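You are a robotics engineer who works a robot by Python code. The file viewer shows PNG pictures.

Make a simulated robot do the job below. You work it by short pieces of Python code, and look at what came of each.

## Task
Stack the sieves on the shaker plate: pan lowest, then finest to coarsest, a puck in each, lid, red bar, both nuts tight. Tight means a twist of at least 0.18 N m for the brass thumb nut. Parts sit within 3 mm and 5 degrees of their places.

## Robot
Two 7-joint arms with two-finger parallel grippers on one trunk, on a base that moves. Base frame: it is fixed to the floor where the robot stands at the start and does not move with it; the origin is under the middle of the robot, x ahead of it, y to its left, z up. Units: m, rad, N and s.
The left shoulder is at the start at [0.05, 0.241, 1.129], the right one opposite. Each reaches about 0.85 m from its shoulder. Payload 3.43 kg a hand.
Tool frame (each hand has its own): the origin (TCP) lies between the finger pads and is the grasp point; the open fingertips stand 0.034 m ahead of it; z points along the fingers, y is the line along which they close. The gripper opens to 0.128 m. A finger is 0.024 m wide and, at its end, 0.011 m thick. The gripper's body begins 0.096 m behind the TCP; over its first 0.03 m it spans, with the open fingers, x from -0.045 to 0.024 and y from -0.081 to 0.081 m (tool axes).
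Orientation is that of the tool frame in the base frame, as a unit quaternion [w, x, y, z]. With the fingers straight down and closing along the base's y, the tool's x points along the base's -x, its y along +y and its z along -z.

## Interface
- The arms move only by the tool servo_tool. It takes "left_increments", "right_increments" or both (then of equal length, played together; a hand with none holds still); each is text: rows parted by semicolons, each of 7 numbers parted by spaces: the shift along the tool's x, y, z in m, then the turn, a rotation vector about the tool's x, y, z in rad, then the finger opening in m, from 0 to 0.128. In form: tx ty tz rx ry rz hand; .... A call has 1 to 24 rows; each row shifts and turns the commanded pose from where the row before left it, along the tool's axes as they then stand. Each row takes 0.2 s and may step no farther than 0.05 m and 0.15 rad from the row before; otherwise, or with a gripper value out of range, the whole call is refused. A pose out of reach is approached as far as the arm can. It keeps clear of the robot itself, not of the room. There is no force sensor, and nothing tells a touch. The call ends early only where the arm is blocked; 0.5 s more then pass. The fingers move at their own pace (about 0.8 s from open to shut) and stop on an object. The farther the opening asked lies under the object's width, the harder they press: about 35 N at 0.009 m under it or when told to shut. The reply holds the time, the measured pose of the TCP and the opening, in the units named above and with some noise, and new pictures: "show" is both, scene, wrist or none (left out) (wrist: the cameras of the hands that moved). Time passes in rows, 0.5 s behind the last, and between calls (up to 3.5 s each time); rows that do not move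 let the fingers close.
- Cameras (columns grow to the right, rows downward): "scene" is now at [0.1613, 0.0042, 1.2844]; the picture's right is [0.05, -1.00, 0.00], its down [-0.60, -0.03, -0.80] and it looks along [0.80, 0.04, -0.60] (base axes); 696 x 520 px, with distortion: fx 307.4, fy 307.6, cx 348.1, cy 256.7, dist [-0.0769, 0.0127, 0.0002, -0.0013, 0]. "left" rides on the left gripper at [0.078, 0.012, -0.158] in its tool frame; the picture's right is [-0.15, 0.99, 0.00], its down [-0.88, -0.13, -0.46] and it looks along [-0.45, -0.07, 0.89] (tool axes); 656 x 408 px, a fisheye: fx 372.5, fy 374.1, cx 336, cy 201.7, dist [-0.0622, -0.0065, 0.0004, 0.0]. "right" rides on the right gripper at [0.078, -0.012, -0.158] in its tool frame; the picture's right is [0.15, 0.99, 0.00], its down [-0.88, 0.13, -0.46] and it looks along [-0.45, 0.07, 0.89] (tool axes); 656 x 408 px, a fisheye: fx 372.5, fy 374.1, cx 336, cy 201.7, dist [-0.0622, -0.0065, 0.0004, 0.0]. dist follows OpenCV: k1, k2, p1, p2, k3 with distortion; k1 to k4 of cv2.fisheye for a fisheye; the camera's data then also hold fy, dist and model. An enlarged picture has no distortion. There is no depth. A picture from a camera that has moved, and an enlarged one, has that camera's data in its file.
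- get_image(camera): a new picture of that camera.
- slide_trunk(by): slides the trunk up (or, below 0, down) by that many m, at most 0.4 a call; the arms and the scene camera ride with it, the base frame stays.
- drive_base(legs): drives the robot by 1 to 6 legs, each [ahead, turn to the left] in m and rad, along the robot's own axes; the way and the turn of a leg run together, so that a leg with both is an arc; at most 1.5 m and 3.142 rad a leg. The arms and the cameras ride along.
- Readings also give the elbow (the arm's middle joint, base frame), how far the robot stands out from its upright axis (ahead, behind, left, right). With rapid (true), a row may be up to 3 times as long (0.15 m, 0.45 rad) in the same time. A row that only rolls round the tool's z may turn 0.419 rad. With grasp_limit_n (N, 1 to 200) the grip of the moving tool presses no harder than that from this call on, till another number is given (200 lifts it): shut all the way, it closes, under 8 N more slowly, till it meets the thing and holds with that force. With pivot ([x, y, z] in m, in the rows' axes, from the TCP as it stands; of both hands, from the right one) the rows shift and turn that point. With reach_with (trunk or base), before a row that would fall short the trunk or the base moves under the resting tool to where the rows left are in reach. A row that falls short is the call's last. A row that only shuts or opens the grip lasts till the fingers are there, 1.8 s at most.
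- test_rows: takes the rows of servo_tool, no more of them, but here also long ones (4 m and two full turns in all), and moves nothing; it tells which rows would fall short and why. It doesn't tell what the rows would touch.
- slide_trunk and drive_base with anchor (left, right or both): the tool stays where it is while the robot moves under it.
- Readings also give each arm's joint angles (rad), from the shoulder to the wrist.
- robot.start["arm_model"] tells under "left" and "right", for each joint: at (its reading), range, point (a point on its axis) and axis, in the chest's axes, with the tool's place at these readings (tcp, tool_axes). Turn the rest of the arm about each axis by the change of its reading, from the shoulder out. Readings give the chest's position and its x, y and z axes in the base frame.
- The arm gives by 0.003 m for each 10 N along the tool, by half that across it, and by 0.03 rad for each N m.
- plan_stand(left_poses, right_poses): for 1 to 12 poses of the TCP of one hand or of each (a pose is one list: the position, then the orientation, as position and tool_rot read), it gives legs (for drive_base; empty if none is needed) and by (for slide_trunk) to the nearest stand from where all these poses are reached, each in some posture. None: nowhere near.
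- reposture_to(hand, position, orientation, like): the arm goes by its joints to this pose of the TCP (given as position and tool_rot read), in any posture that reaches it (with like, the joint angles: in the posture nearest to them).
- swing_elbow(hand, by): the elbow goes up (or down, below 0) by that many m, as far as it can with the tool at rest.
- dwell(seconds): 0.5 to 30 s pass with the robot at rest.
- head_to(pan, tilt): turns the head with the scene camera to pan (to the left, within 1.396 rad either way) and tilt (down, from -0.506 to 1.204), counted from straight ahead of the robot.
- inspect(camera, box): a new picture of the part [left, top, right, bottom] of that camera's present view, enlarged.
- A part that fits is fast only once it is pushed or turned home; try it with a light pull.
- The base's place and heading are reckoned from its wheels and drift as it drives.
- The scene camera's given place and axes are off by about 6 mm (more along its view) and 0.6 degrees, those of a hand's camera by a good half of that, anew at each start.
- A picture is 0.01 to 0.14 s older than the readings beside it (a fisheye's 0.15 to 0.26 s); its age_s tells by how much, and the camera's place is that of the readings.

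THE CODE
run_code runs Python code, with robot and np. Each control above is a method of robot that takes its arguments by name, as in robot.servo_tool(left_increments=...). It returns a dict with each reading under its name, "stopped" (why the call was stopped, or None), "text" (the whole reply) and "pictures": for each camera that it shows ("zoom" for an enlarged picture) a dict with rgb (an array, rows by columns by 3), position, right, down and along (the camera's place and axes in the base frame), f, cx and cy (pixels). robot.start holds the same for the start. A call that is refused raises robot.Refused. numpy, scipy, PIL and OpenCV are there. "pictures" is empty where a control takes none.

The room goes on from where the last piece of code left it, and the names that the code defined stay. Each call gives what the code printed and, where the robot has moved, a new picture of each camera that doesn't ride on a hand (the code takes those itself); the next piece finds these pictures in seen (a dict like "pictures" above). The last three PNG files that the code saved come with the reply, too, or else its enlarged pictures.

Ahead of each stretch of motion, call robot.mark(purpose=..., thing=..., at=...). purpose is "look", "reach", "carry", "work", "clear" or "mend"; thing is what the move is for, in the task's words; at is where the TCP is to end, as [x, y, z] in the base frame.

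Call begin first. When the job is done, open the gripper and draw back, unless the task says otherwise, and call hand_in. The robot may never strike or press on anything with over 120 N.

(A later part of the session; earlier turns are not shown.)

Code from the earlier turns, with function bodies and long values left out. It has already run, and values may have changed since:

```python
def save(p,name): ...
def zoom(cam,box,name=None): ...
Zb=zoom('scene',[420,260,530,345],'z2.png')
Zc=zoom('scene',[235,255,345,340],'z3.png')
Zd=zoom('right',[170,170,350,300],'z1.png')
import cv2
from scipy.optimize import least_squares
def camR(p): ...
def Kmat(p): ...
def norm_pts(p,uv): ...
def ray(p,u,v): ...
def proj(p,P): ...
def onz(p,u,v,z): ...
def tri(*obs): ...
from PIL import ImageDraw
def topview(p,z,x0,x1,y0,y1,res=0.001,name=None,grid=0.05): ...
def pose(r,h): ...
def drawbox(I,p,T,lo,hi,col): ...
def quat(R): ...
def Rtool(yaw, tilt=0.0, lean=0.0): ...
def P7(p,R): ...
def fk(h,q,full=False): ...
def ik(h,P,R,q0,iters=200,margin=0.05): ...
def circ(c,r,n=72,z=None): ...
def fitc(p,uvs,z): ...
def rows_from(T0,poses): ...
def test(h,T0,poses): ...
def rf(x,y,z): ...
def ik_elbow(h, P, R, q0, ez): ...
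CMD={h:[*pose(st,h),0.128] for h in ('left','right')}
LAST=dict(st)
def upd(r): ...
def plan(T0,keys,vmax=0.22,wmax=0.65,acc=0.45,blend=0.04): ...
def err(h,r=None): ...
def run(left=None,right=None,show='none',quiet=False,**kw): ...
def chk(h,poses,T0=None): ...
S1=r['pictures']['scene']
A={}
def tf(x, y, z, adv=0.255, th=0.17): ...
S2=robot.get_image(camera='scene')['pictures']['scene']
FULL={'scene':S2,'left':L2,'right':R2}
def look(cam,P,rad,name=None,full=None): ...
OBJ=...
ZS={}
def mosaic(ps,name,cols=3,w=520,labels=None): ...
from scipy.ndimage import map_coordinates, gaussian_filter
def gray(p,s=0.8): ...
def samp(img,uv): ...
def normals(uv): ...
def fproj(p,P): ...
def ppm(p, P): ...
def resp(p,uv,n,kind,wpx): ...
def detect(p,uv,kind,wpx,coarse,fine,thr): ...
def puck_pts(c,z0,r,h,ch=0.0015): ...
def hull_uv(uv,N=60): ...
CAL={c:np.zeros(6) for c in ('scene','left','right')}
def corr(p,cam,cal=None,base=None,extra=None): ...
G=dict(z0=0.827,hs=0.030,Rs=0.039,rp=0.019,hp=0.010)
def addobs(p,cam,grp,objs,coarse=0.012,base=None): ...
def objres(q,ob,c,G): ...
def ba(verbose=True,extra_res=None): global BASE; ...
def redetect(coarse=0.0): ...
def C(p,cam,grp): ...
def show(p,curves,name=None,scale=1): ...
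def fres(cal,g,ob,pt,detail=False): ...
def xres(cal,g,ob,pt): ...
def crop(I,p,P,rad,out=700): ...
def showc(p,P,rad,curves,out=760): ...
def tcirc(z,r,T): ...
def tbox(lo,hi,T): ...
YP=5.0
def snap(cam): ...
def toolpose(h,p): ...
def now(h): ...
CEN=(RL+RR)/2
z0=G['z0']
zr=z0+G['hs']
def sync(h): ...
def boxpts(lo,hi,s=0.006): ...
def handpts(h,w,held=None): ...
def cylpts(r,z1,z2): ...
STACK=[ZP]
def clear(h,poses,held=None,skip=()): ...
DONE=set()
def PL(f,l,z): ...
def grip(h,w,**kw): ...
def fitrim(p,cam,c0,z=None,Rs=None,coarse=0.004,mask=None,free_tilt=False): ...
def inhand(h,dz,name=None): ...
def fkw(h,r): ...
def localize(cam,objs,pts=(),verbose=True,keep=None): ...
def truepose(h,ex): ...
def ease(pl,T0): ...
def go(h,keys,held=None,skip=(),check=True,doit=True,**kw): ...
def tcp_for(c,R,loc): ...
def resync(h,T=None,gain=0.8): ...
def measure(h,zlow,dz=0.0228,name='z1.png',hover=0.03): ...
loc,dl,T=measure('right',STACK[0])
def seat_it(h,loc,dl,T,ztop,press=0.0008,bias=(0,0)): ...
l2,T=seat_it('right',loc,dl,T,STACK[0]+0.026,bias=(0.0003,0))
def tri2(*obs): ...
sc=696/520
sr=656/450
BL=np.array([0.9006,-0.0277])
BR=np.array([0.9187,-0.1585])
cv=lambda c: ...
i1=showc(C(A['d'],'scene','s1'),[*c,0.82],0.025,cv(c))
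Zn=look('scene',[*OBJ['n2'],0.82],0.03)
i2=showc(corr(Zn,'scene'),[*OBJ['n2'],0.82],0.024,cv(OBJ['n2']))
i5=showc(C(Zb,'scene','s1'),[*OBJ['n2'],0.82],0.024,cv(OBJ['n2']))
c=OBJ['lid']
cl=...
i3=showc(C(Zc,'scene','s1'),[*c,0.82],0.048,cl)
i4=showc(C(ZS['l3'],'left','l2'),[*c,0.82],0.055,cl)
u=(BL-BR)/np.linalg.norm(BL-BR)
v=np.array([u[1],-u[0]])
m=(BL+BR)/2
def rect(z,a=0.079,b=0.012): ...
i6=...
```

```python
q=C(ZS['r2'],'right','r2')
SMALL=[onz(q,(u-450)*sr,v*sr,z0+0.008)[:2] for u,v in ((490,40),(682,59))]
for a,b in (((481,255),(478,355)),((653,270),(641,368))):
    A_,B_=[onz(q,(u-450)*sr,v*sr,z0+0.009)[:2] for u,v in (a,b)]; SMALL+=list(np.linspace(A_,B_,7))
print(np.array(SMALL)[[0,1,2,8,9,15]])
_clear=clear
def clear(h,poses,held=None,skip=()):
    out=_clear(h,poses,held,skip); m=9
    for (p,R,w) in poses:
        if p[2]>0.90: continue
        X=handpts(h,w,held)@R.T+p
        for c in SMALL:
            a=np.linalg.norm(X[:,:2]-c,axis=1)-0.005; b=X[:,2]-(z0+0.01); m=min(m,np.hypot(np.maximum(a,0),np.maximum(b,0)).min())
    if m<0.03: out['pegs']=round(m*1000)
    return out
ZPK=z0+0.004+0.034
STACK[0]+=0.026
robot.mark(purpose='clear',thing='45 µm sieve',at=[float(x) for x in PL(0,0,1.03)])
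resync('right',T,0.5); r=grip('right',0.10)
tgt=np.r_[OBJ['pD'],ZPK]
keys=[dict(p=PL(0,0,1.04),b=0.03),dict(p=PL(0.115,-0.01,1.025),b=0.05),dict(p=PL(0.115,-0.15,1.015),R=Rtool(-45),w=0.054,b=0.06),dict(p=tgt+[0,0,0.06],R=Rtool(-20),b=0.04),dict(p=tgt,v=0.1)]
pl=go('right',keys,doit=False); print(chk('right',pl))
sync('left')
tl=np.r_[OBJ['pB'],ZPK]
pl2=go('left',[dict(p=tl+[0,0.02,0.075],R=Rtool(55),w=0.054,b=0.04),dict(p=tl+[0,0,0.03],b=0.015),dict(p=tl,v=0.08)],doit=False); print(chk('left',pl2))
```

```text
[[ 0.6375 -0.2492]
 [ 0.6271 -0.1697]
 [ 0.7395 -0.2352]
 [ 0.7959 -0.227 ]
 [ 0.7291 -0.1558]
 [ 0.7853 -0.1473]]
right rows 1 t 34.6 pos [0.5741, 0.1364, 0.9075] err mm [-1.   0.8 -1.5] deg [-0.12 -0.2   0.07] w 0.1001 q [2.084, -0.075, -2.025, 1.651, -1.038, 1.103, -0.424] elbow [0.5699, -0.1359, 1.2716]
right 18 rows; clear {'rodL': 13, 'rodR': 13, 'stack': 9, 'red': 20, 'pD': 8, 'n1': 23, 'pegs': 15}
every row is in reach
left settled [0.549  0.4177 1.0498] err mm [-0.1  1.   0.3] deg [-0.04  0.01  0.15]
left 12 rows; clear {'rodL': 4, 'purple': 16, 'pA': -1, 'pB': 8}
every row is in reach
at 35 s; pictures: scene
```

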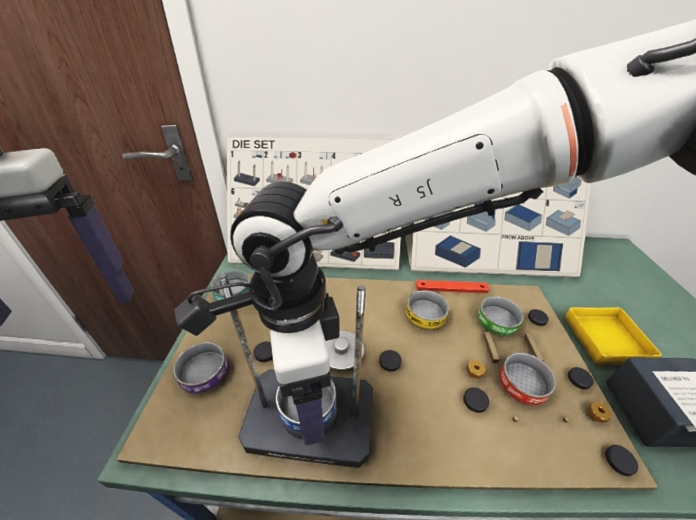

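```python
robot.mark(purpose='reach',thing='puck',at=[float(x) for x in tgt])
r=run(right=pl)
snap('scene'); Z=look('scene',[*CEN,0.87],0.06); print('blue rim',fitrim(Z,'scene',[*CEN,STACK[0]])[:3]); show(corr(Z,'scene'),[circ([*CEN,STACK[0]],0.04)],'z2.png',1.3)
tl=np.r_[OBJ['pA'],ZPK]
pl2=go('left',[dict(p=tl+[-0.005,0.015,0.085],R=Rtool(20),w=0.054,b=0.05),dict(p=tl+[0,0,0.035],b=0.015),dict(p=tl,v=0.08)],doit=False); print(chk('left',pl2))
```

```text
right rows 18 t 38.4 pos [0.6492, -0.1121, 0.8493] err mm [ 1.   0.6 -1.4] deg [-0.09  0.13  0.08] w 0.0536 q [1.934, 0.73, -2.152, 2.012, -1.457, 1.164, -1.47] elbow [0.5616, -0.3742, 1.2016]
blue rim (array([0.5753, 0.1358, 0.8852]), 120, 0.03506781789634841)
left 13 rows; clear {'pA': 8, 'pB': 16, 'lid': 30}
every row is in reach
at 38 s; pictures: scene, z2.png
```

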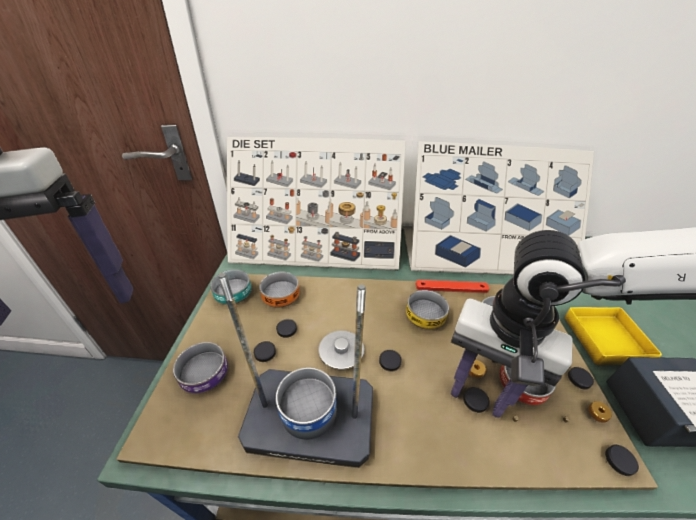

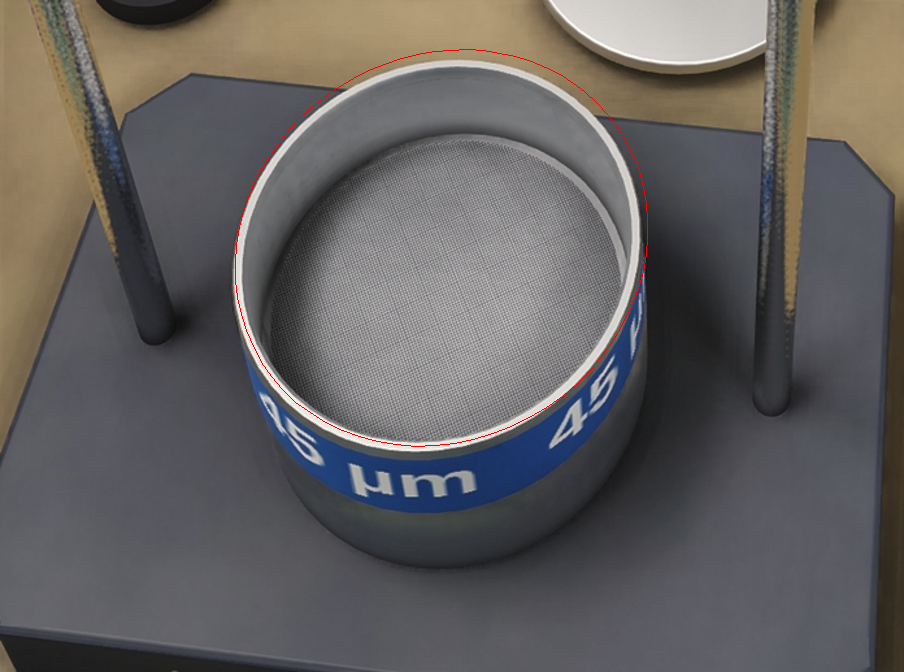

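```python
def stackrim(zg,marks,name=None):
    snap('scene'); ex=localize('scene',marks); Z=look('scene',[*CEN,zg-0.01],0.06); sv=CAL['scene'].copy(); CAL['scene']=sv+ex
    try:
        c,n,e,_=fitrim(Z,'scene',[*CEN,zg]); c2=fitrim(Z,'scene',[*CEN,zg],z=zg)[0]; print('top rim',c,'z fixed',c2,n,round(e,2),'CEN',CEN)
        if name: show(corr(Z,'scene'),[circ([*CEN,c[2]],0.04),circ([*CEN,c[2]-0.025],0.019)],name,1.3)
    finally: CAL['scene']=sv
    return c
c=stackrim(0.886,['purple','orange','yellow','pA','pB','pC','pG'])
robot.mark(purpose='reach',thing='puck',at=[float(x) for x in tl])
r=run(left=pl2)
def fitpuck(h,c0,name=None,zfix=None,coarse=0.003,Z=None):
    """c0 = centre of the puck's underside"""
    Z=Z or look(h,np.array(c0)+[0,0,0.008],0.03); q=corr(Z,h); gray(Z); c=np.array(c0,float); k=ppm(q,c)
    for co in (coarse,0,0):
        pts,n=detect(Z,hull_uv(fproj(q,puck_pts(c,c[2],G['rp'],G['hp'])),120),'dark',1.5,int(co*k),max(3,0.001*k),0.1)
        f=lambda x:((n@fproj(q,puck_pts(x,x[2] if zfix is None else zfix,G['rp'],G['hp'])).T).max(1)-np.sum(n*pts,1))/k*1000
        s=least_squares(f,c,loss='cauchy',f_scale=0.1,x_scale=0.001); c=s.x.copy()
        if zfix is not None: c[2]=zfix
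    if name:
        I=show(q,[circ(c+[0,0,G['hp']],G['rp']-0.0015)]); d=ImageDraw.Draw(I)
        for u,v in pts: d.ellipse([u-1,v-1,u+1,v+1],fill=(0,255,0))
        I.save(name)
    return c,len(pts),round(float(np.median(np.abs(s.fun))),2)
T=now('left'); c,n,e=fitpuck('left',[*OBJ['pA'],z0],'z1.png'); print(c,n,e,'tool',(T[1].T@(c-T[0])*1000).round(1))
T=now('right'); c,n,e=fitpuck('right',[*OBJ['pD'],z0],'z2.png'); print(c,n,e,'tool',(T[1].T@(c-T[0])*1000).round(1))
```

```text
extra [ 0.  -0.1 -0.2  0.1  0.3  0. ] +- [0.4 0.4 0.2 0.7 0.6 0.4] [('purple', 90, 0.16), ('orange', 90, 0.13), ('yellow', 90, 0.24), ('pA', 60, 0.21), ('pB', 60, 0.18), ('pC', 59, 0.14), ('pG', 60, 0.23)]
top rim [0.5753 0.1357 0.8854] z fixed [0.575  0.1356 0.886 ] 120 0.03 CEN [0.5761 0.1349]
left rows 13 t 41.3 pos [0.725, 0.2235, 0.8499] err mm [-1.6 -1.  -0.8] deg [ 0.36 -0.05 -0.08] w 0.0539 q [1.792, 0.4, -2.047, 1.41, 1.843, -1.232, 1.119] elbow [0.5066, 0.4058, 1.1852]
left settled [0.7248 0.2231 0.8519] err mm [-1.8 -1.4  1.3] deg [ 0.37 -0.03 -0.01]
[0.7255 0.2236 0.8139] 99 0.03 tool [-0.7 -0.  38. ]
right settled [ 0.6493 -0.1117  0.8494] err mm [ 1.1  1.  -1.3] deg [-0.11 -0.1   0.04]
[ 0.648  -0.1115  0.8144] 105 0.06 tool [ 1.4 -0.2 35. ]
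at 41 s; pictures: scene, z1.png, z2.png
```

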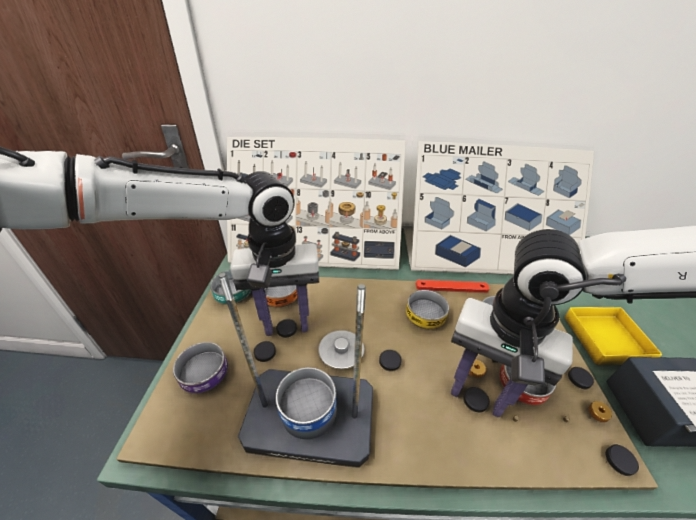

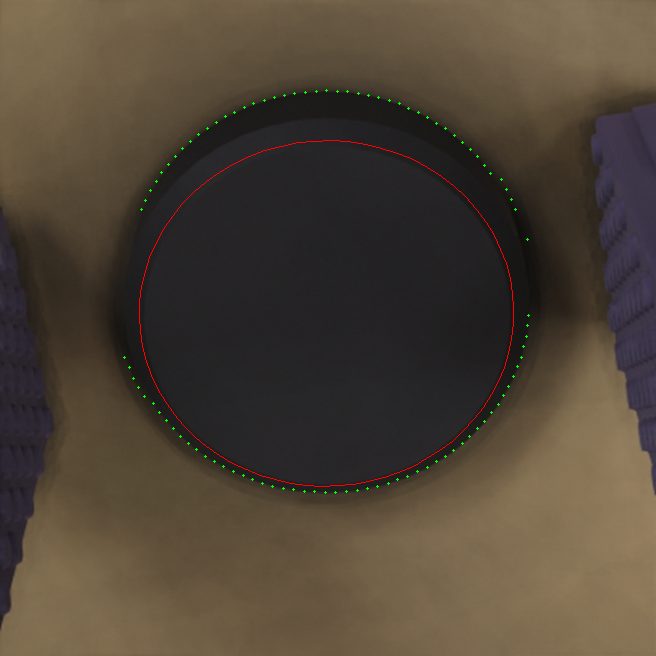

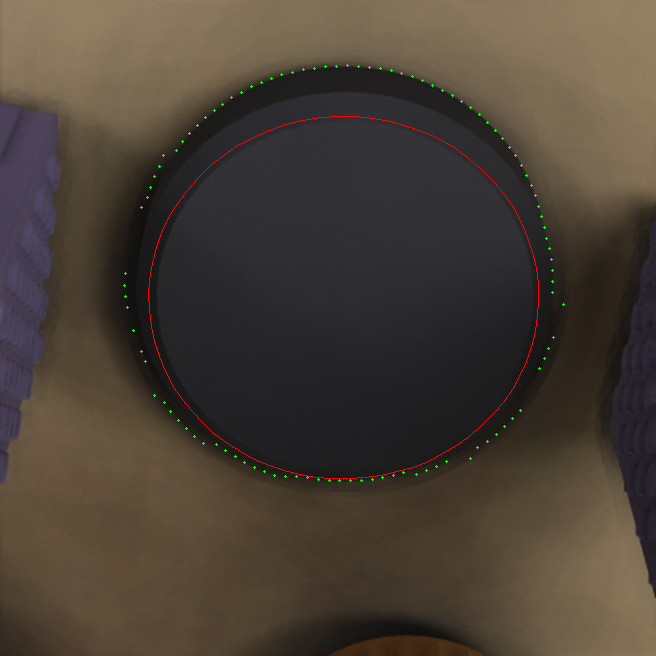

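```python
STACK[0]=0.8857; SC=np.array([0.5753,0.1355]); YL=YP+68; LP=Rtool(YL)
resync('left',toolpose('left',FULL['left']),0.6)
robot.mark(purpose='reach',thing='puck',at=[float(x) for x in CMD['left'][0]])
r=grip('left',0.032); DONE.add('pA')
ploc=np.array([-0.0007,0,0.038]); heldp=cylpts(0.019,0.0265,0.038)
seat=tcp_for([*SC,STACK[0]-0.0255],LP,ploc)
p=CMD['left'][0]
keys=[dict(p=p+[0,0,0.06],b=0.04),dict(p=PL(0.115,0.015,1.025),R=Rtool(60),b=0.05),dict(p=np.r_[seat[:2],1.035],R=LP,b=0.03),dict(p=seat+[0,0,0.036],v=0.12)]
pl=go('left',keys,heldp,doit=False); print(chk('left',pl+[(seat,LP,0.032)]))
```

```text
left rows 1 t 42.2 pos [0.7251, 0.2233, 0.8499] err mm [-0.5 -0.5 -0.9] deg [ 0.36 -0.05 -0.08] w 0.0368 q [1.792, 0.4, -2.047, 1.41, 1.843, -1.232, 1.119] elbow [0.5066, 0.4058, 1.1852]
left 17 rows; clear {'rodL': 13, 'rodR': 19, 'stack': 11, 'pB': 16}
every row is in reach
at 42 s; pictures: scene
```

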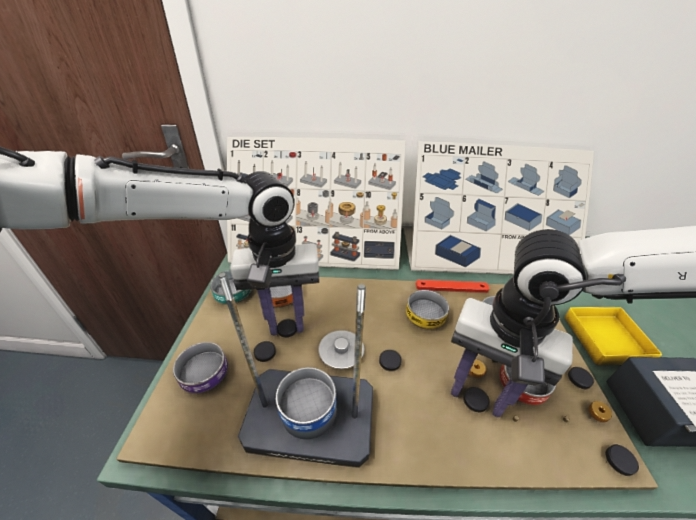

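```python
robot.mark(purpose='carry',thing='puck',at=[float(x) for x in seat])
r=run(left=pl)
def measure_puck(h,ploc,name='z1.png'):
    T=now(h); Z=look(h,[*SC,STACK[0]],0.055); q=corr(Z,h)
    c,n,e,pts=fitrim(Z,h,[*SC,STACK[0]]); c2=fitrim(Z,h,c,z=STACK[0],coarse=0)[0]
    cp,n2,e2=fitpuck(h,T[0]+T[1]@ploc,zfix=(T[0]+T[1]@ploc)[2],coarse=0.002)
    loc=T[1].T@(cp-T[0]); print('rim',c,c2,n,round(e,2),'puck',cp,n2,e2,'in tool',(loc*1000).round(1))
    show(q,[circ(c,G['Rs']),circ(cp+[0,0,G['hp']],0.017)],name)
    dl=c[:2]-cp[:2]; dlt=c[:2]-(T[0]+T[1]@[0,0,0.03])[:2]; print('delta puck',(dl*1000).round(1),'delta tool',(dlt*1000).round(1),'puck bottom above rim',round((cp[2]-c[2])*1000,1))
    return (dl+dlt)/2,cp[2]-c[2],T
dl,hh,T=measure_puck('left',ploc)
```

```text
left rows 17 t 45.8 pos [0.574, 0.1363, 0.9341] err mm [-1.1  1.5 -0.1] deg [ 0.16 -0.02 -0.25] w 0.0368 q [2.175, 0.367, -2.068, 2.004, 2.014, -1.143, 2.52] elbow [0.4708, 0.3899, 1.2885]
left settled [0.5757 0.1359 0.9352] err mm [0.7 1.1 1. ] deg [ 0.22 -0.   -0.24]
rim [0.5778 0.1344 0.8853] [0.5777 0.1343 0.8857] 96 0.04 puck [0.5768 0.1364 0.8972] 116 0.04 in tool [-0.7 -0.9 38. ]
delta puck [ 0.9 -2. ] delta tool [ 2.  -1.6] puck bottom above rim 11.9
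at 46 s; pictures: scene, z1.png
```

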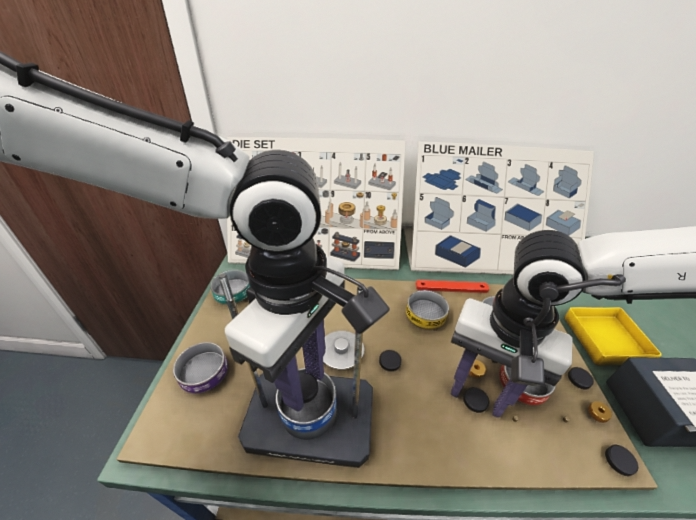

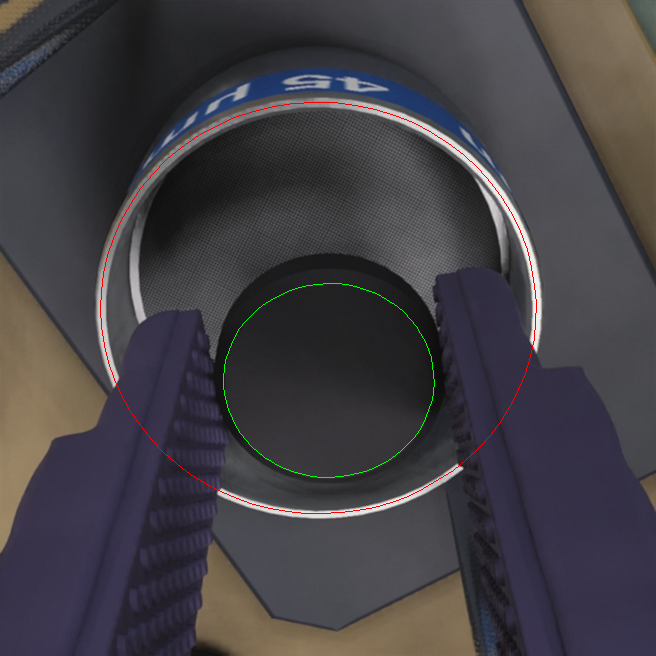

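```python
dl=np.array([0.0009,-0.0020]); p=CMD['left'][0]+np.r_[dl,0]
r=go('left',[dict(p=p+[0,0,-0.012],v=0.08,b=0.004),dict(p=p+[0,0,-0.0362],v=0.05)],check=False)
T=now('left'); Z=look('left',[*SC,STACK[0]-0.01],0.055); q=corr(Z,'left'); c,n,e,pts=fitrim(Z,'left',[*SC,STACK[0]]); print(c,n,e,'tool',(T[1].T@(c-T[0])*1000).round(1)); show(q,[circ(c,G['Rs'])],'z1.png')
snap('scene'); Z=look('scene',[*SC,0.89],0.07); save(Z,'z2.png')
```

```text
left rows 5 t 47.0 pos [0.5746, 0.1336, 0.8983] err mm [-1.4  0.8  0.3] deg [ 0.32 -0.05 -0.25] w 0.0368 q [2.11, 0.333, -2.114, 2.004, 1.934, -1.08, 2.562] elbow [0.4794, 0.3826, 1.2708]
left settled [0.5755 0.1334 0.9005] err mm [-0.5  0.6  2.5] deg [ 0.23  0.06 -0.28]
[0.5761 0.1351 0.8856] 84 0.08798337932986583 tool [-1.7 -0.1 15. ]
at 47 s; pictures: scene, z1.png, z2.png
```

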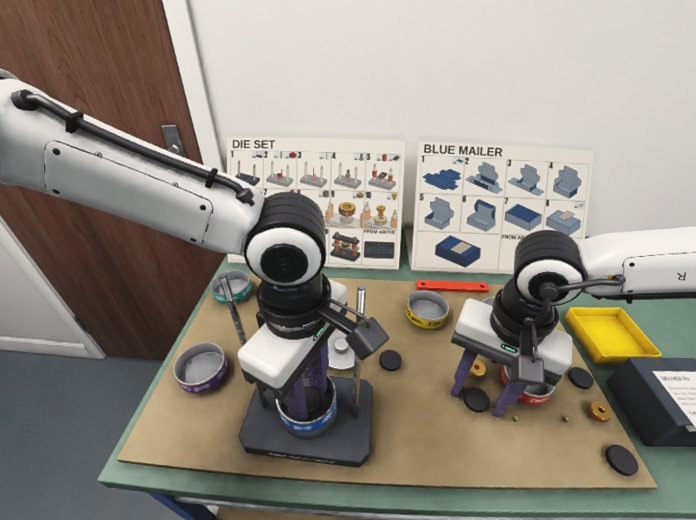

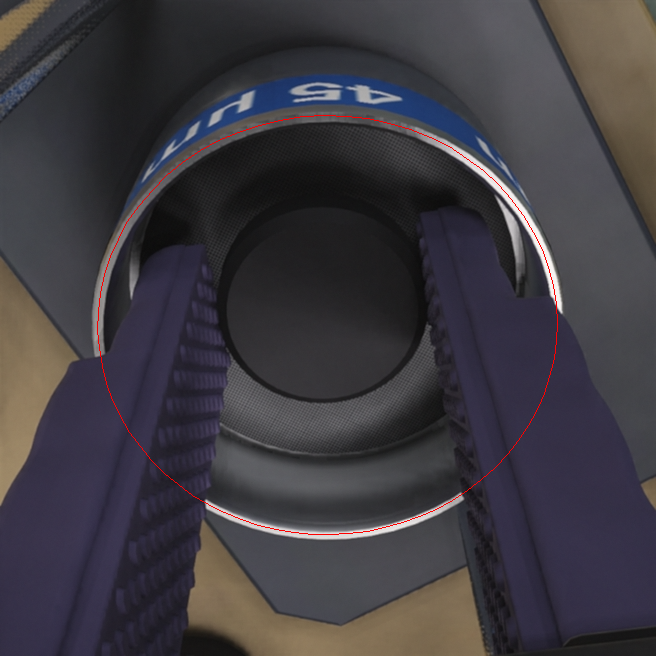

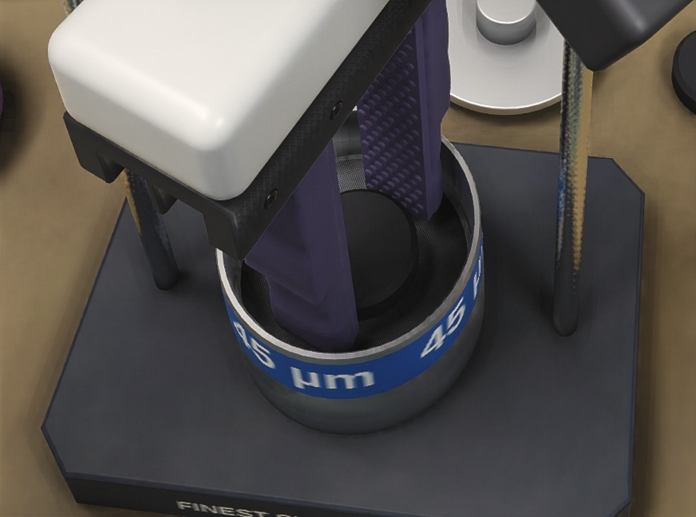

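```python
s1c,s2c=C(S1,'scene','s1'),C(S2,'scene','s2')
for a,b in (((209,223),(229,263)),((351,219),(400,270)),((200,117),(227,138)),((346,117),(405,141)),((360,219),(411,270)),((492,216),(581,276)),((358,117),(418,142))): print(tri((s1c,*a),(s2c,*b)))
robot.mark(purpose='clear',thing='puck',at=[float(x) for x in PL(0,0,1.03)])
r=grip('left',0.043)
def exit_keys(h,ztop,w):
    s=1 if h=='left' else -1; p=CMD[h][0]
    return [dict(p=np.r_[p[:2],max(1.037,ztop+0.075)],b=0.03),dict(p=PL(0.115,0.012*s,max(1.025,ztop+0.07)),w=w,b=0.05)]
ZSV=0.864
tl=np.r_[OBJ['orange'],ZSV]
pl=go('left',exit_keys('left',STACK[0],0.10)+[dict(p=tl+[0,0,0.075],b=0.04),dict(p=tl,v=0.1)],doit=False,skip=['stack']); print(chk('left',pl))
```

```text
(array([0.8752, 0.4225, 0.829 ]), [0.0023, 0.0023])
(array([0.9514, 0.0257, 0.8113]), [0.0012, 0.0012])
(array([0.9928, 0.4313, 1.0847]), [0.0034, 0.0034])
(array([1.1221, 0.0505, 1.0612]), [0.0013, 0.0013])
(array([ 0.9664, -0.001 ,  0.8035]), [0.0011, 0.0011])
(array([ 1.0489, -0.4378,  0.7866]), [0.0025, 0.0025])
(array([1.1527, 0.0171, 1.0538]), [0.0011, 0.0011])
left rows 1 t 47.8 pos [0.5754, 0.1334, 0.8976] err mm [-0.6  0.6 -0.4] deg [0.5  0.09 0.17] w 0.0428 q [2.108, 0.332, -2.115, 2.004, 1.932, -1.077, 2.571] elbow [0.4855, 0.3833, 1.2703]
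left 17 rows; clear {'rodL': 14, 'rodR': 12, 'orange': 10}
every row is in reach
at 48 s; pictures: scene
```

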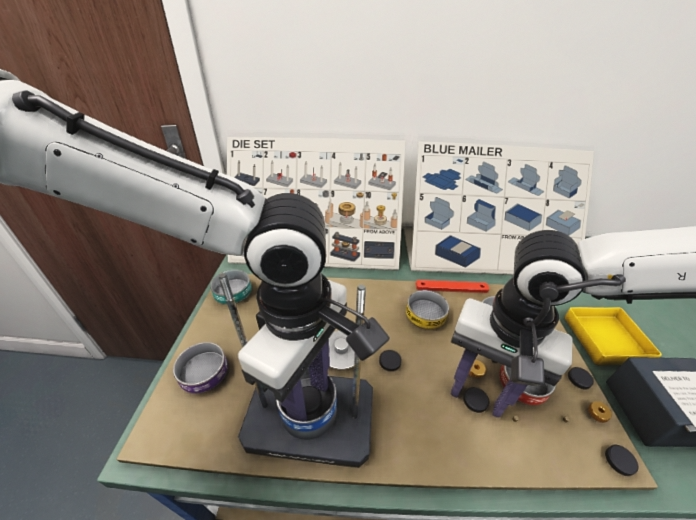

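```python
robot.mark(purpose='reach',thing='63 µm sieve',at=[float(x) for x in tl])
r=run(left=pl)
loc,T=inhand('left',ZSV-zr,'z1.png')
c=stackrim(0.886,['purple','yellow','pB','pC','pG'],'z2.png')
print(fitpuck('scene',[*SC,c[2]-0.025],'z3.png',coarse=0.004))
```

```text
left rows 17 t 51.5 pos [0.8133, 0.2717, 0.8641] err mm [-0.3  2.1  0.1] deg [ 0.25  0.04 -0.25] w 0.0995 q [1.705, 0.222, -2.061, 0.806, 1.988, -1.342, 1.628] elbow [0.5292, 0.3559, 1.1584]
left settled [0.8145 0.2725 0.8651] err mm [0.9 2.9 1.1] deg [ 0.24  0.04 -0.33]
rim in tool mm [ 0.1 -1.2 21.5] with z fixed [ 1.5 -1.3 19.6] 112 0.13 world [0.8157 0.2721 0.8435]
extra [ 0.  -0.1 -0.1  0.1  0.2  0. ] +- [0.4 0.4 0.2 0.8 0.6 0.4] [('purple', 90, 0.18), ('yellow', 90, 0.27), ('pB', 58, 0.09), ('pC', 58, 0.11), ('pG', 59, 0.22)]
top rim [0.5758 0.1351 0.8858] z fixed [0.5757 0.1351 0.886 ] 120 0.04 CEN [0.5761 0.1349]
(array([0.5757, 0.134 , 0.8618]), 115, 0.06)
at 52 s; pictures: scene, z1.png, z2.png, z3.png
```

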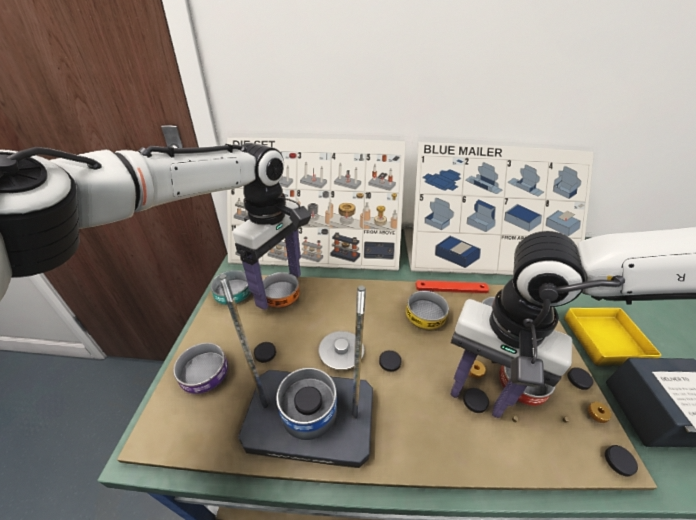

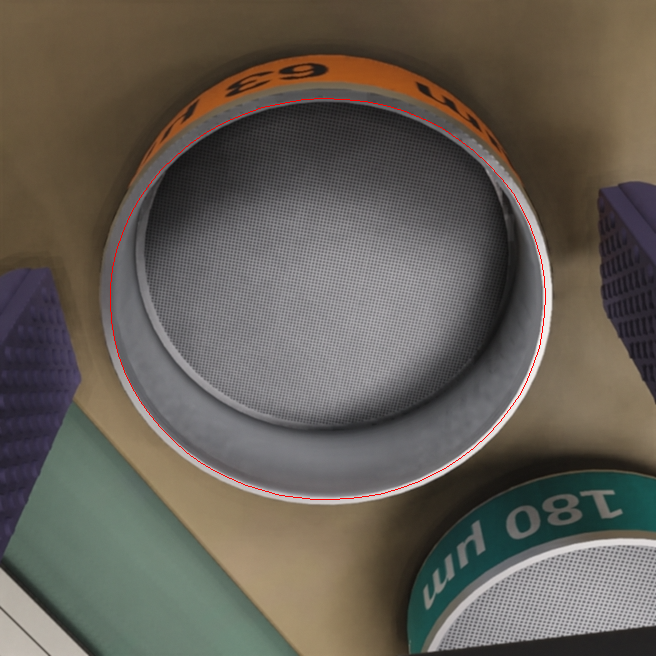

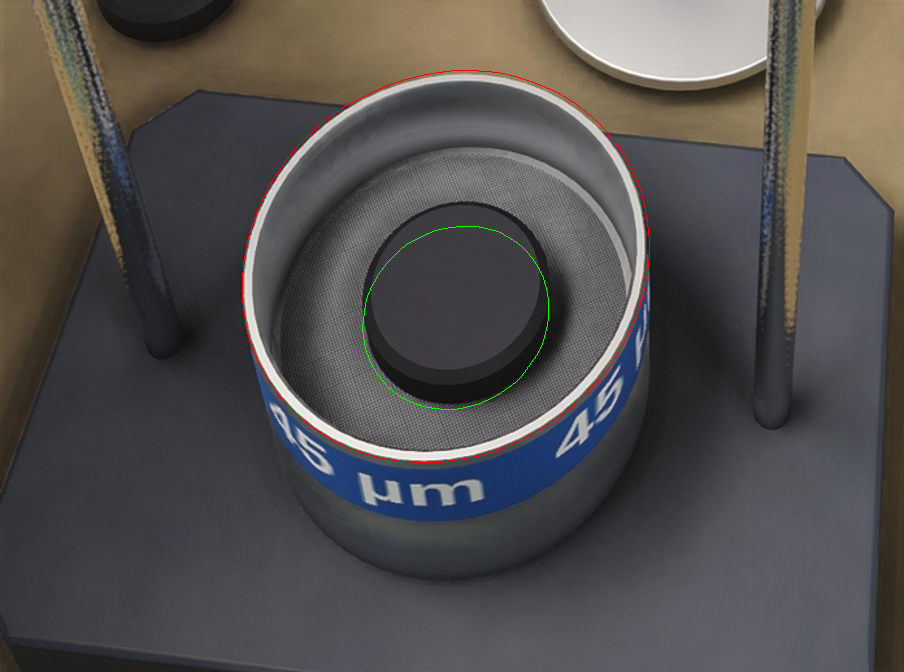

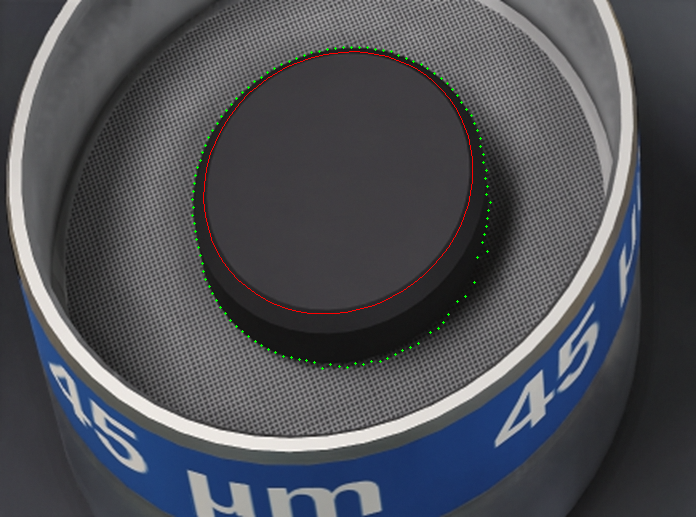

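```python
SC=np.array([0.5758,0.1351]); STACK[0]=0.8858
def carry_keys(h,seat,R,hover,lift=0.07):
    s=1 if h=='left' else -1; p=CMD[h][0]; zc=max(1.025,seat[2]+hover+0.012)
    return [dict(p=p+[0,0,lift],b=0.04),dict(p=PL(0.125,0.015*s,zc),R=R,b=0.05),dict(p=np.r_[seat[:2],zc+0.006],R=R,b=min(0.03,zc-seat[2]-hover)),dict(p=seat+[0,0,hover],v=0.12)]
resync('left',T,0.7)
robot.mark(purpose='reach',thing='63 µm sieve',at=[float(x) for x in CMD['left'][0]])
r=grip('left',0.074); DONE.add('orange')
loc=np.array([0.0,-0.0005,0.0207]); held=cylpts(0.04,0.0207,0.0527)
seat=tcp_for([*SC,STACK[0]+0.0255],LP,loc)
robot.mark(purpose='carry',thing='63 µm sieve',at=[float(x) for x in seat])
pl=go('left',carry_keys('left',seat,LP,0.03),held,doit=False)
assert min(clear('left',pl,held).values())>=8
r=run(left=pl)
loc,dl,T=measure('left',STACK[0],0.0207)
```

```text
left rows 1 t 53.0 pos [0.8128, 0.2713, 0.8642] err mm [-1.  -0.1 -0.2] deg [ 0.25  0.04 -0.25] w 0.0798 q [1.707, 0.223, -2.061, 0.813, 1.986, -1.342, 1.632] elbow [0.5304, 0.3563, 1.1597]
left 15 rows; clear {'rodL': 12, 'rodR': 22, 'stack': 23, 'teal': 23}
left rows 15 t 56.4 pos [0.5747, 0.1329, 0.9595] err mm [-0.6 -2.3 -2.5] deg [ 0.32 -0.05 -0.25] w 0.0798 q [2.204, 0.379, -2.018, 1.983, 2.063, -1.21, 2.503] elbow [0.4638, 0.3957, 1.2969]
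left settled [0.5749 0.1335 0.9595] err mm [-0.4 -1.7 -2.5] deg [ 0.28 -0.08 -0.28]
rim in tool mm [ 1.4 -1.  19.5] with z fixed [ 0.8 -0.7 20.7] 111 0.07 world [0.5754 0.132  0.94  ]
lower rim [0.5759 0.1315 0.8858] 38 0.12 held [0.5754 0.132  0.94  ] delta mm [ 0.5 -0.5]
at 56 s; pictures: scene, z1.png
```

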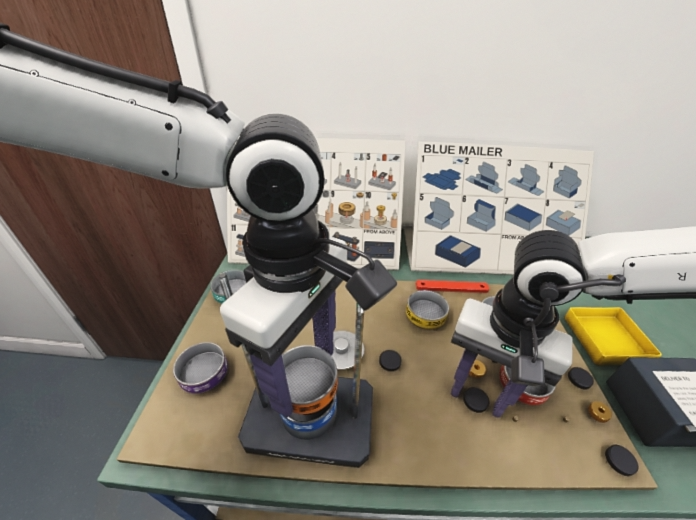

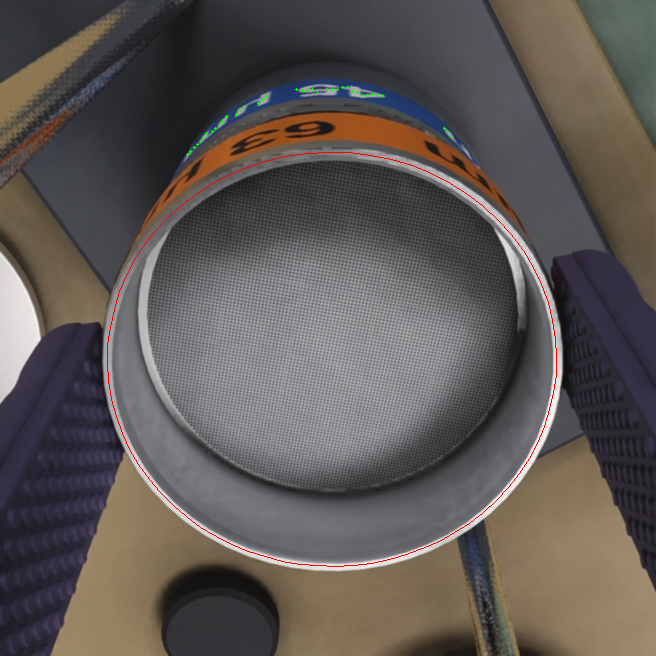

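```python
COL={'blue':(25,85,170),'orange':(200,105,30),'purple':(85,35,135),'yellow':(205,175,25),'teal':(25,135,120),'red':(175,35,30),'green':(45,140,45)}
def chroma(p,name):
    a=p['rgb'].astype(np.float32); a=np.stack([gaussian_filter(a[...,i],0.7) for i in range(3)],-1)
    c=np.array(COL[name],float); c=c-c.mean(); c/=np.linalg.norm(c)
    d=a-a.mean(2,keepdims=True); along=d@c; perp=np.linalg.norm(d-along[...,None]*c,axis=2)
    return np.clip(along-0.8*perp,0,None)/(a.mean(2)+25)
def band_pts(p,q,img,c,R,z,sign,rng,thr=0.12,maxang=80,mask=None):
    a0=np.arctan2(q['position'][1]-c[1],q['position'][0]-c[0]); dist=np.hypot(*(q['position'][:2]-c[:2]))
    lim=min(np.radians(maxang),np.arccos(min(1,R/dist))*0.93); a=a0+np.linspace(-lim,lim,100)
    P=np.c_[c[0]+R*np.cos(a),c[1]+R*np.sin(a),np.full(100,z)]; uv=fproj(q,P)
    t=np.gradient(uv,axis=0); n=np.c_[t[:,1],-t[:,0]]; n/=np.linalg.norm(n,axis=1)[:,None]
    if np.mean(np.sum(n*(uv-fproj(q,[c[0],c[1],z])),1))<0: n=-n
    s=np.arange(-rng,rng+.01,0.25); X=uv[:,None]+s[None,:,None]*n[:,None]
    rr=sign*(samp(img,X+1.3*n[:,None])-samp(img,X-1.3*n[:,None])); ok=~np.isnan(rr).any(1); rr=np.nan_to_num(rr); j=rr.argmax(1); ok&=(rr.max(1)>thr)&(j>0)&(j<len(s)-1)
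    pts=uv+s[j][:,None]*n
    if mask is not None: ok&=mask(pts)
    return pts[ok],n[ok]
def supp(q,c,R,z,pts,n): return (n@fproj(q,circ([c[0],c[1],z],R,360)).T).max(1)-np.sum(n*pts,1)
data=[]
for key,cam,grp,o in ((ZS['s1'],'scene','s2','purple'),(ZS['s9'],'scene','s2','green'),(ZS['s5'],'scene','s2','red'),(ZS['r2'],'right','r2','red'),(A['d'],'scene','s1','yellow'),(ZS['l4'],'left','l2','teal'),(ZS['s2'],'scene','s2','orange'),(ZS['l1'],'left','l2','purple')):
    q=C(key,cam,grp); img=chroma(key,o); c=np.array(OBJ[o]); k=ppm(q,[*c,zr])
    data.append((q,c,k,band_pts(key,q,img,c,0.0403,zr-0.002,1,0.0015*k),band_pts(key,q,img,c,0.0403,zr-0.0245,-1,0.0015*k)))
f=lambda x:np.concatenate([np.r_[supp(q,c,x[0],zr-x[1],*t),supp(q,c,x[0],zr-x[2],*b)]/k*1000 for q,c,k,t,b in data])
s=least_squares(f,[0.0403,0.002,0.0245],loss='cauchy',f_scale=0.1,x_scale=0.001); print(s.x,np.median(np.abs(s.fun)),[(len(t[0]),len(b[0])) for q,c,k,t,b in data]); RB,AT,AB=s.x
```

```text
[0.0401 0.0021 0.0235] 0.10453557327254992 [(87, 100), (93, 100), (100, 100), (99, 99), (100, 100), (96, 100), (100, 100), (68, 76)]
at 56 s; pictures: none, as the robot has not moved
```

```python
def fitsieve(Z,q,name,c0,zfix=None,mask=None,use_rim=True,search=0.004):
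    img=chroma(Z,name); gray(Z); c=np.array(c0,float); k=ppm(q,c); allp=[]
    for it,rng in enumerate((search,0.0012,0.0008)):
        t=band_pts(Z,q,img,c,RB,c[2]-AT,1,rng*k,mask=mask); b=band_pts(Z,q,img,c,RB,c[2]-AB,-1,min(rng,0.002)*k,mask=mask) if it else (np.zeros((0,2)),np.zeros((0,2)))
        if it==0 or not use_rim: rp=(np.zeros((0,2)),np.zeros((0,2)))
        else:
            rp=detect(Z,fproj(q,circ(c,G['Rs'],160)[:-1]),'ridge',max(2,0.0012*k),0,rng*k,8)
            if mask is not None: m=mask(rp[0]); rp=(rp[0][m],rp[1][m])
        zf=zfix if zfix is not None else (c[2] if it==0 else None)
        def f(x):
            z=x[2] if zf is None else zf
            return np.r_[supp(q,x,RB,z-AT,*t)/k*1000,supp(q,x,RB,z-AB,*b)/k*1000*0.7,supp(q,x,G['Rs'],z,*rp)/k*1000,(x[2]-c0[2])*50]
        s=least_squares(f,c,loss='cauchy',f_scale=0.15,x_scale=0.001); c=s.x.copy()
        if zf is not None: c[2]=zf
    return c,np.vstack([t[0],b[0],rp[0]]),(len(t[0]),len(b[0]),len(rp[0]),round(float(np.median(np.abs(s.fun))),2))
def measure2(h,up,low,loc0,zlow,names=('z1.png','z2.png'),scene=True):
    T=now(h); ch0=T[0]+T[1]@loc0; out=[]
    for cam,name in zip((h,'scene'),names):
        if cam=='scene':
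            if not scene: break
            snap('scene')
        Z=look(cam,(ch0+[*SC,zlow-0.025])/2,0.062 if cam==h else 0.075); q=corr(Z,cam)
        ch,p1,i1=fitsieve(Z,q,up,ch0,zfix=None if cam==h else chh[2],search=0.003)
        if cam==h: chh=ch; loc=T[1].T@(ch-T[0])
        Hh=cv2.convexHull(fproj(q,np.vstack([circ(ch,0.0405),circ(ch-[0,0,0.026],0.0405),circ(ch-[0,0,0.032],0.037)])).astype(np.float32))
        mask=lambda pts:np.array([cv2.pointPolygonTest(Hh,(float(u),float(v)),True)<-2 for u,v in pts],bool)
        cl,p2,i2=fitsieve(Z,q,low,[*SC,zlow],zfix=zlow,mask=mask,use_rim=False,search=0.003)
        I=show(q,[circ(ch,G['Rs']),circ(cl,G['Rs'])]); d=ImageDraw.Draw(I)
        for u,v in np.vstack([p1,p2]): d.ellipse([u-1,v-1,u+1,v+1],fill=(255,0,255))
        I.save(name); dl=cl[:2]-ch[:2]; out.append(dl); print(cam,'held',ch,i1,'lower',cl,i2,'delta mm',(dl*1000).round(1))
    print('in tool',(loc*1000).round(1)); return loc,out,T
loc,dls,T=measure2('left','orange','blue',np.array([0.001,-0.001,0.02]),STACK[0])
```

```text
left settled [0.5749 0.1335 0.9595] err mm [-0.4 -1.7 -2.5] deg [ 0.28 -0.08 -0.28]
left held [0.5755 0.132  0.9399] (95, 100, 144, 0.07) lower [0.5776 0.1344 0.8858] (71, 94, 0, 0.05) delta mm [2.1 2.4]
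scene held [0.5742 0.133  0.9399] (68, 67, 93, 0.11) lower [0.5759 0.1353 0.8858] (87, 99, 0, 0.07) delta mm [1.7 2.3]
in tool [ 1.4 -1.  19.5]
at 56 s; pictures: z1.png, z2.png
```

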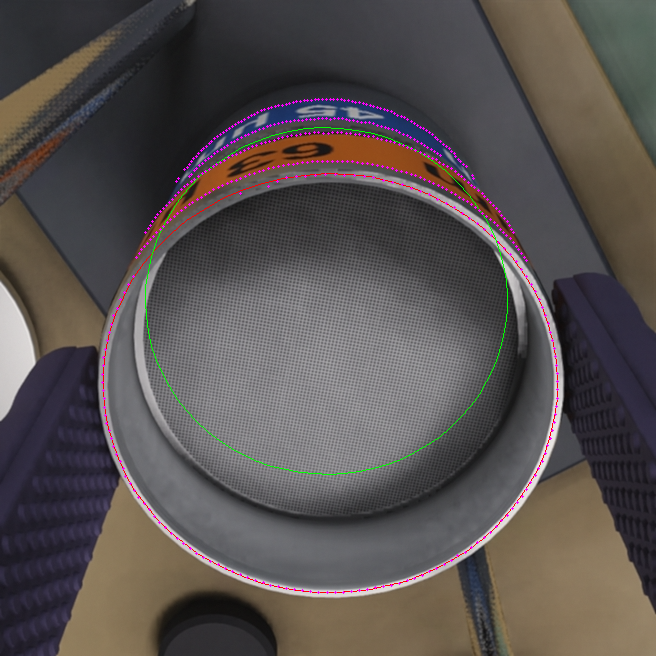

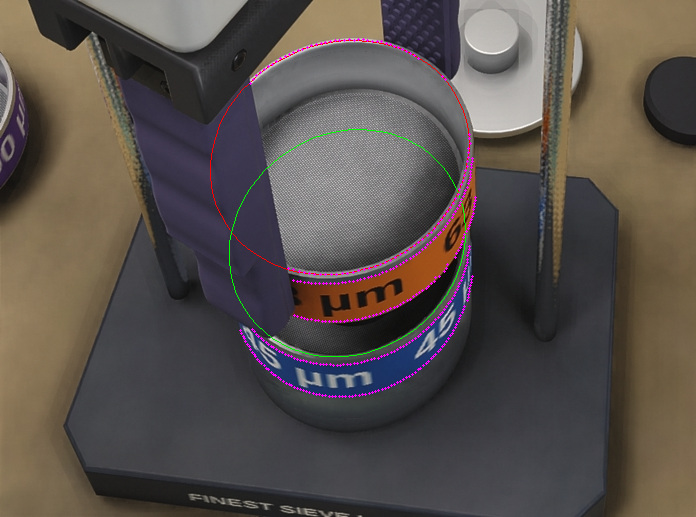

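```python
PITCH=0.0255
def seat_it(h,up,loc,dl,T,press=0.0008):
    ztop=STACK[0]+PITCH
    zm=(T[0][2]+LAST[h+'_position'][2])/2
    dz=(ztop+loc[2]-press)-zm; p=CMD[h][0]+np.r_[dl,0]
    r=go(h,[dict(p=p+[0,0,dz+0.013],v=0.08,b=0.003),dict(p=p+[0,0,dz],v=0.035)],check=False)
    T2=now(h); c0=T2[0]+T2[1]@loc; Z=look(h,c0-[0,0,0.01],0.058); c,_,i=fitsieve(Z,corr(Z,h),up,c0,search=0.002); l2=T2[1].T@(c-T2[0])
    print('shift in hand mm',((l2-loc)*1000).round(1),'rim',c,'expected rim z',round(ztop,4))
    snap('scene'); Z=look('scene',[*SC,ztop-0.02],0.07); q=corr(Z,'scene'); cs,_,i=fitsieve(Z,q,up,[*SC,ztop],search=0.003); print('scene rim',cs,i)
    show(q,[circ([*SC,ztop],0.04)[15:58],circ([*SC,ztop-PITCH],0.04)[15:58]],'z2.png',1.3)
    return l2,T2
l2,T=seat_it('left','orange',loc,np.mean(dls,0),T)
```

```text
left rows 5 t 57.9 pos [0.5761, 0.135, 0.9309] err mm [-1.1 -2.6 -1.6] deg [ 0.25  0.04 -0.25] w 0.0798 q [2.164, 0.361, -2.072, 1.995, 2.005, -1.143, 2.52] elbow [0.471, 0.3917, 1.2863]
left settled [0.577  0.136  0.9309] err mm [-0.2 -1.6 -1.7] deg [ 0.34  0.11 -0.28]
shift in hand mm [-0.  0.  0.] rim [0.5774 0.1346 0.9113] expected rim z 0.9113
scene rim [0.5757 0.1353 0.9117] (68, 70, 99, 0.09)
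at 58 s; pictures: scene, z2.png
```

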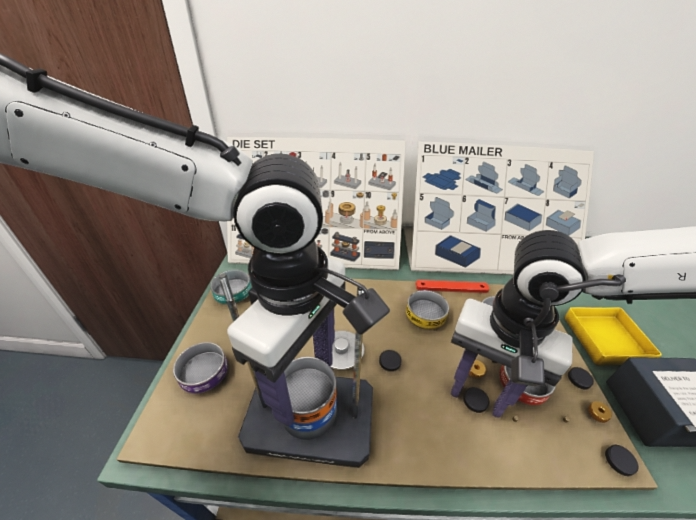

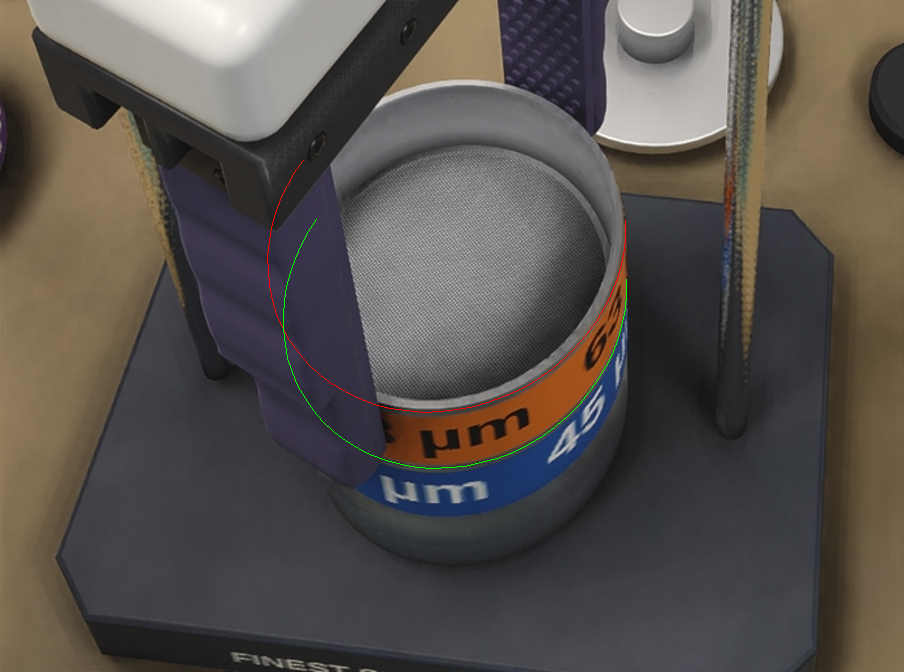

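```python
def safe(h,keys,held=None,skip=(),lim=6,**kw):
    pl=ease(plan(CMD[h],keys,**kw),CMD[h]); cl=clear(h,pl,held,skip); tx=chk(h,pl); print(h,len(pl),'rows',cl,tx)
    assert (not cl or min(cl.values())>=lim) and tx.startswith('every'), 'path not safe'
    return pl
def mark(purpose,thing,at): robot.mark(purpose=purpose,thing=thing,at=[round(float(x),4) for x in at])
STACK[0]+=PITCH
mark('clear','63 µm sieve',PL(0,0,1.03)); resync('left',T,0.7); r=grip('left',0.10)
tl=np.r_[OBJ['purple'],ZSV]
pl=safe('left',exit_keys('left',STACK[0],0.10)+[dict(p=PL(0.10,0.15,1.02),R=Rtool(30),b=0.06),dict(p=tl+[0,0,0.075],R=Rtool(0),b=0.04),dict(p=tl,v=0.1)])
mark('reach','90 µm sieve',tl); r=run(left=pl)
T=now('left'); c0=np.r_[OBJ['purple'],zr]; Z=look('left',c0-[0,0,0.01],0.058); c,_,i=fitsieve(Z,corr(Z,'left'),'purple',c0); print('purple in tool',(T[1].T@(c-T[0])*1000).round(1),i)
c=stackrim(STACK[0],['yellow','pB','pC','pG','teal'],'z2.png')
```

```text
left rows 1 t 58.6 pos [0.5761, 0.135, 0.9308] err mm [-0.6 -1.1 -0.6] deg [ 0.25  0.04 -0.25] w 0.1 q [2.164, 0.361, -2.072, 1.995, 2.005, -1.143, 2.52] elbow [0.4678, 0.3903, 1.2866]
left 21 rows {'rodL': 11, 'rodR': 18, 'stack': 10, 'purple': 10, 'pB': 33} every row is in reach
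left rows 21 t 63.0 pos [0.6085, 0.3283, 0.8638] err mm [-1.6 -1.8 -0.2] deg [ 0.11  0.   -0.11] w 0.1 q [1.911, 0.916, -2.089, 1.937, 1.679, -1.272, 0.805] elbow [0.3942, 0.5244, 1.1855]
left settled [0.6093 0.3295 0.8639] err mm [-0.8 -0.6 -0.1] deg [ 0.19 -0.02 -0.05]
purple in tool [ 1.   0.4 21.8] (81, 83, 160, 0.08)
extra [ 0.2 -0.1 -0.1  0.   0.2  0.1] +- [0.4 0.4 0.2 0.8 0.6 0.4] [('yellow', 90, 0.27), ('pB', 51, 0.19), ('pC', 59, 0.14), ('pG', 60, 0.18), ('teal', 73, 0.3)]
top rim [0.5761 0.1353 0.9103] z fixed [0.5756 0.135  0.9113] 117 0.06 CEN [0.5761 0.1349]
at 63 s; pictures: scene, z2.png
```

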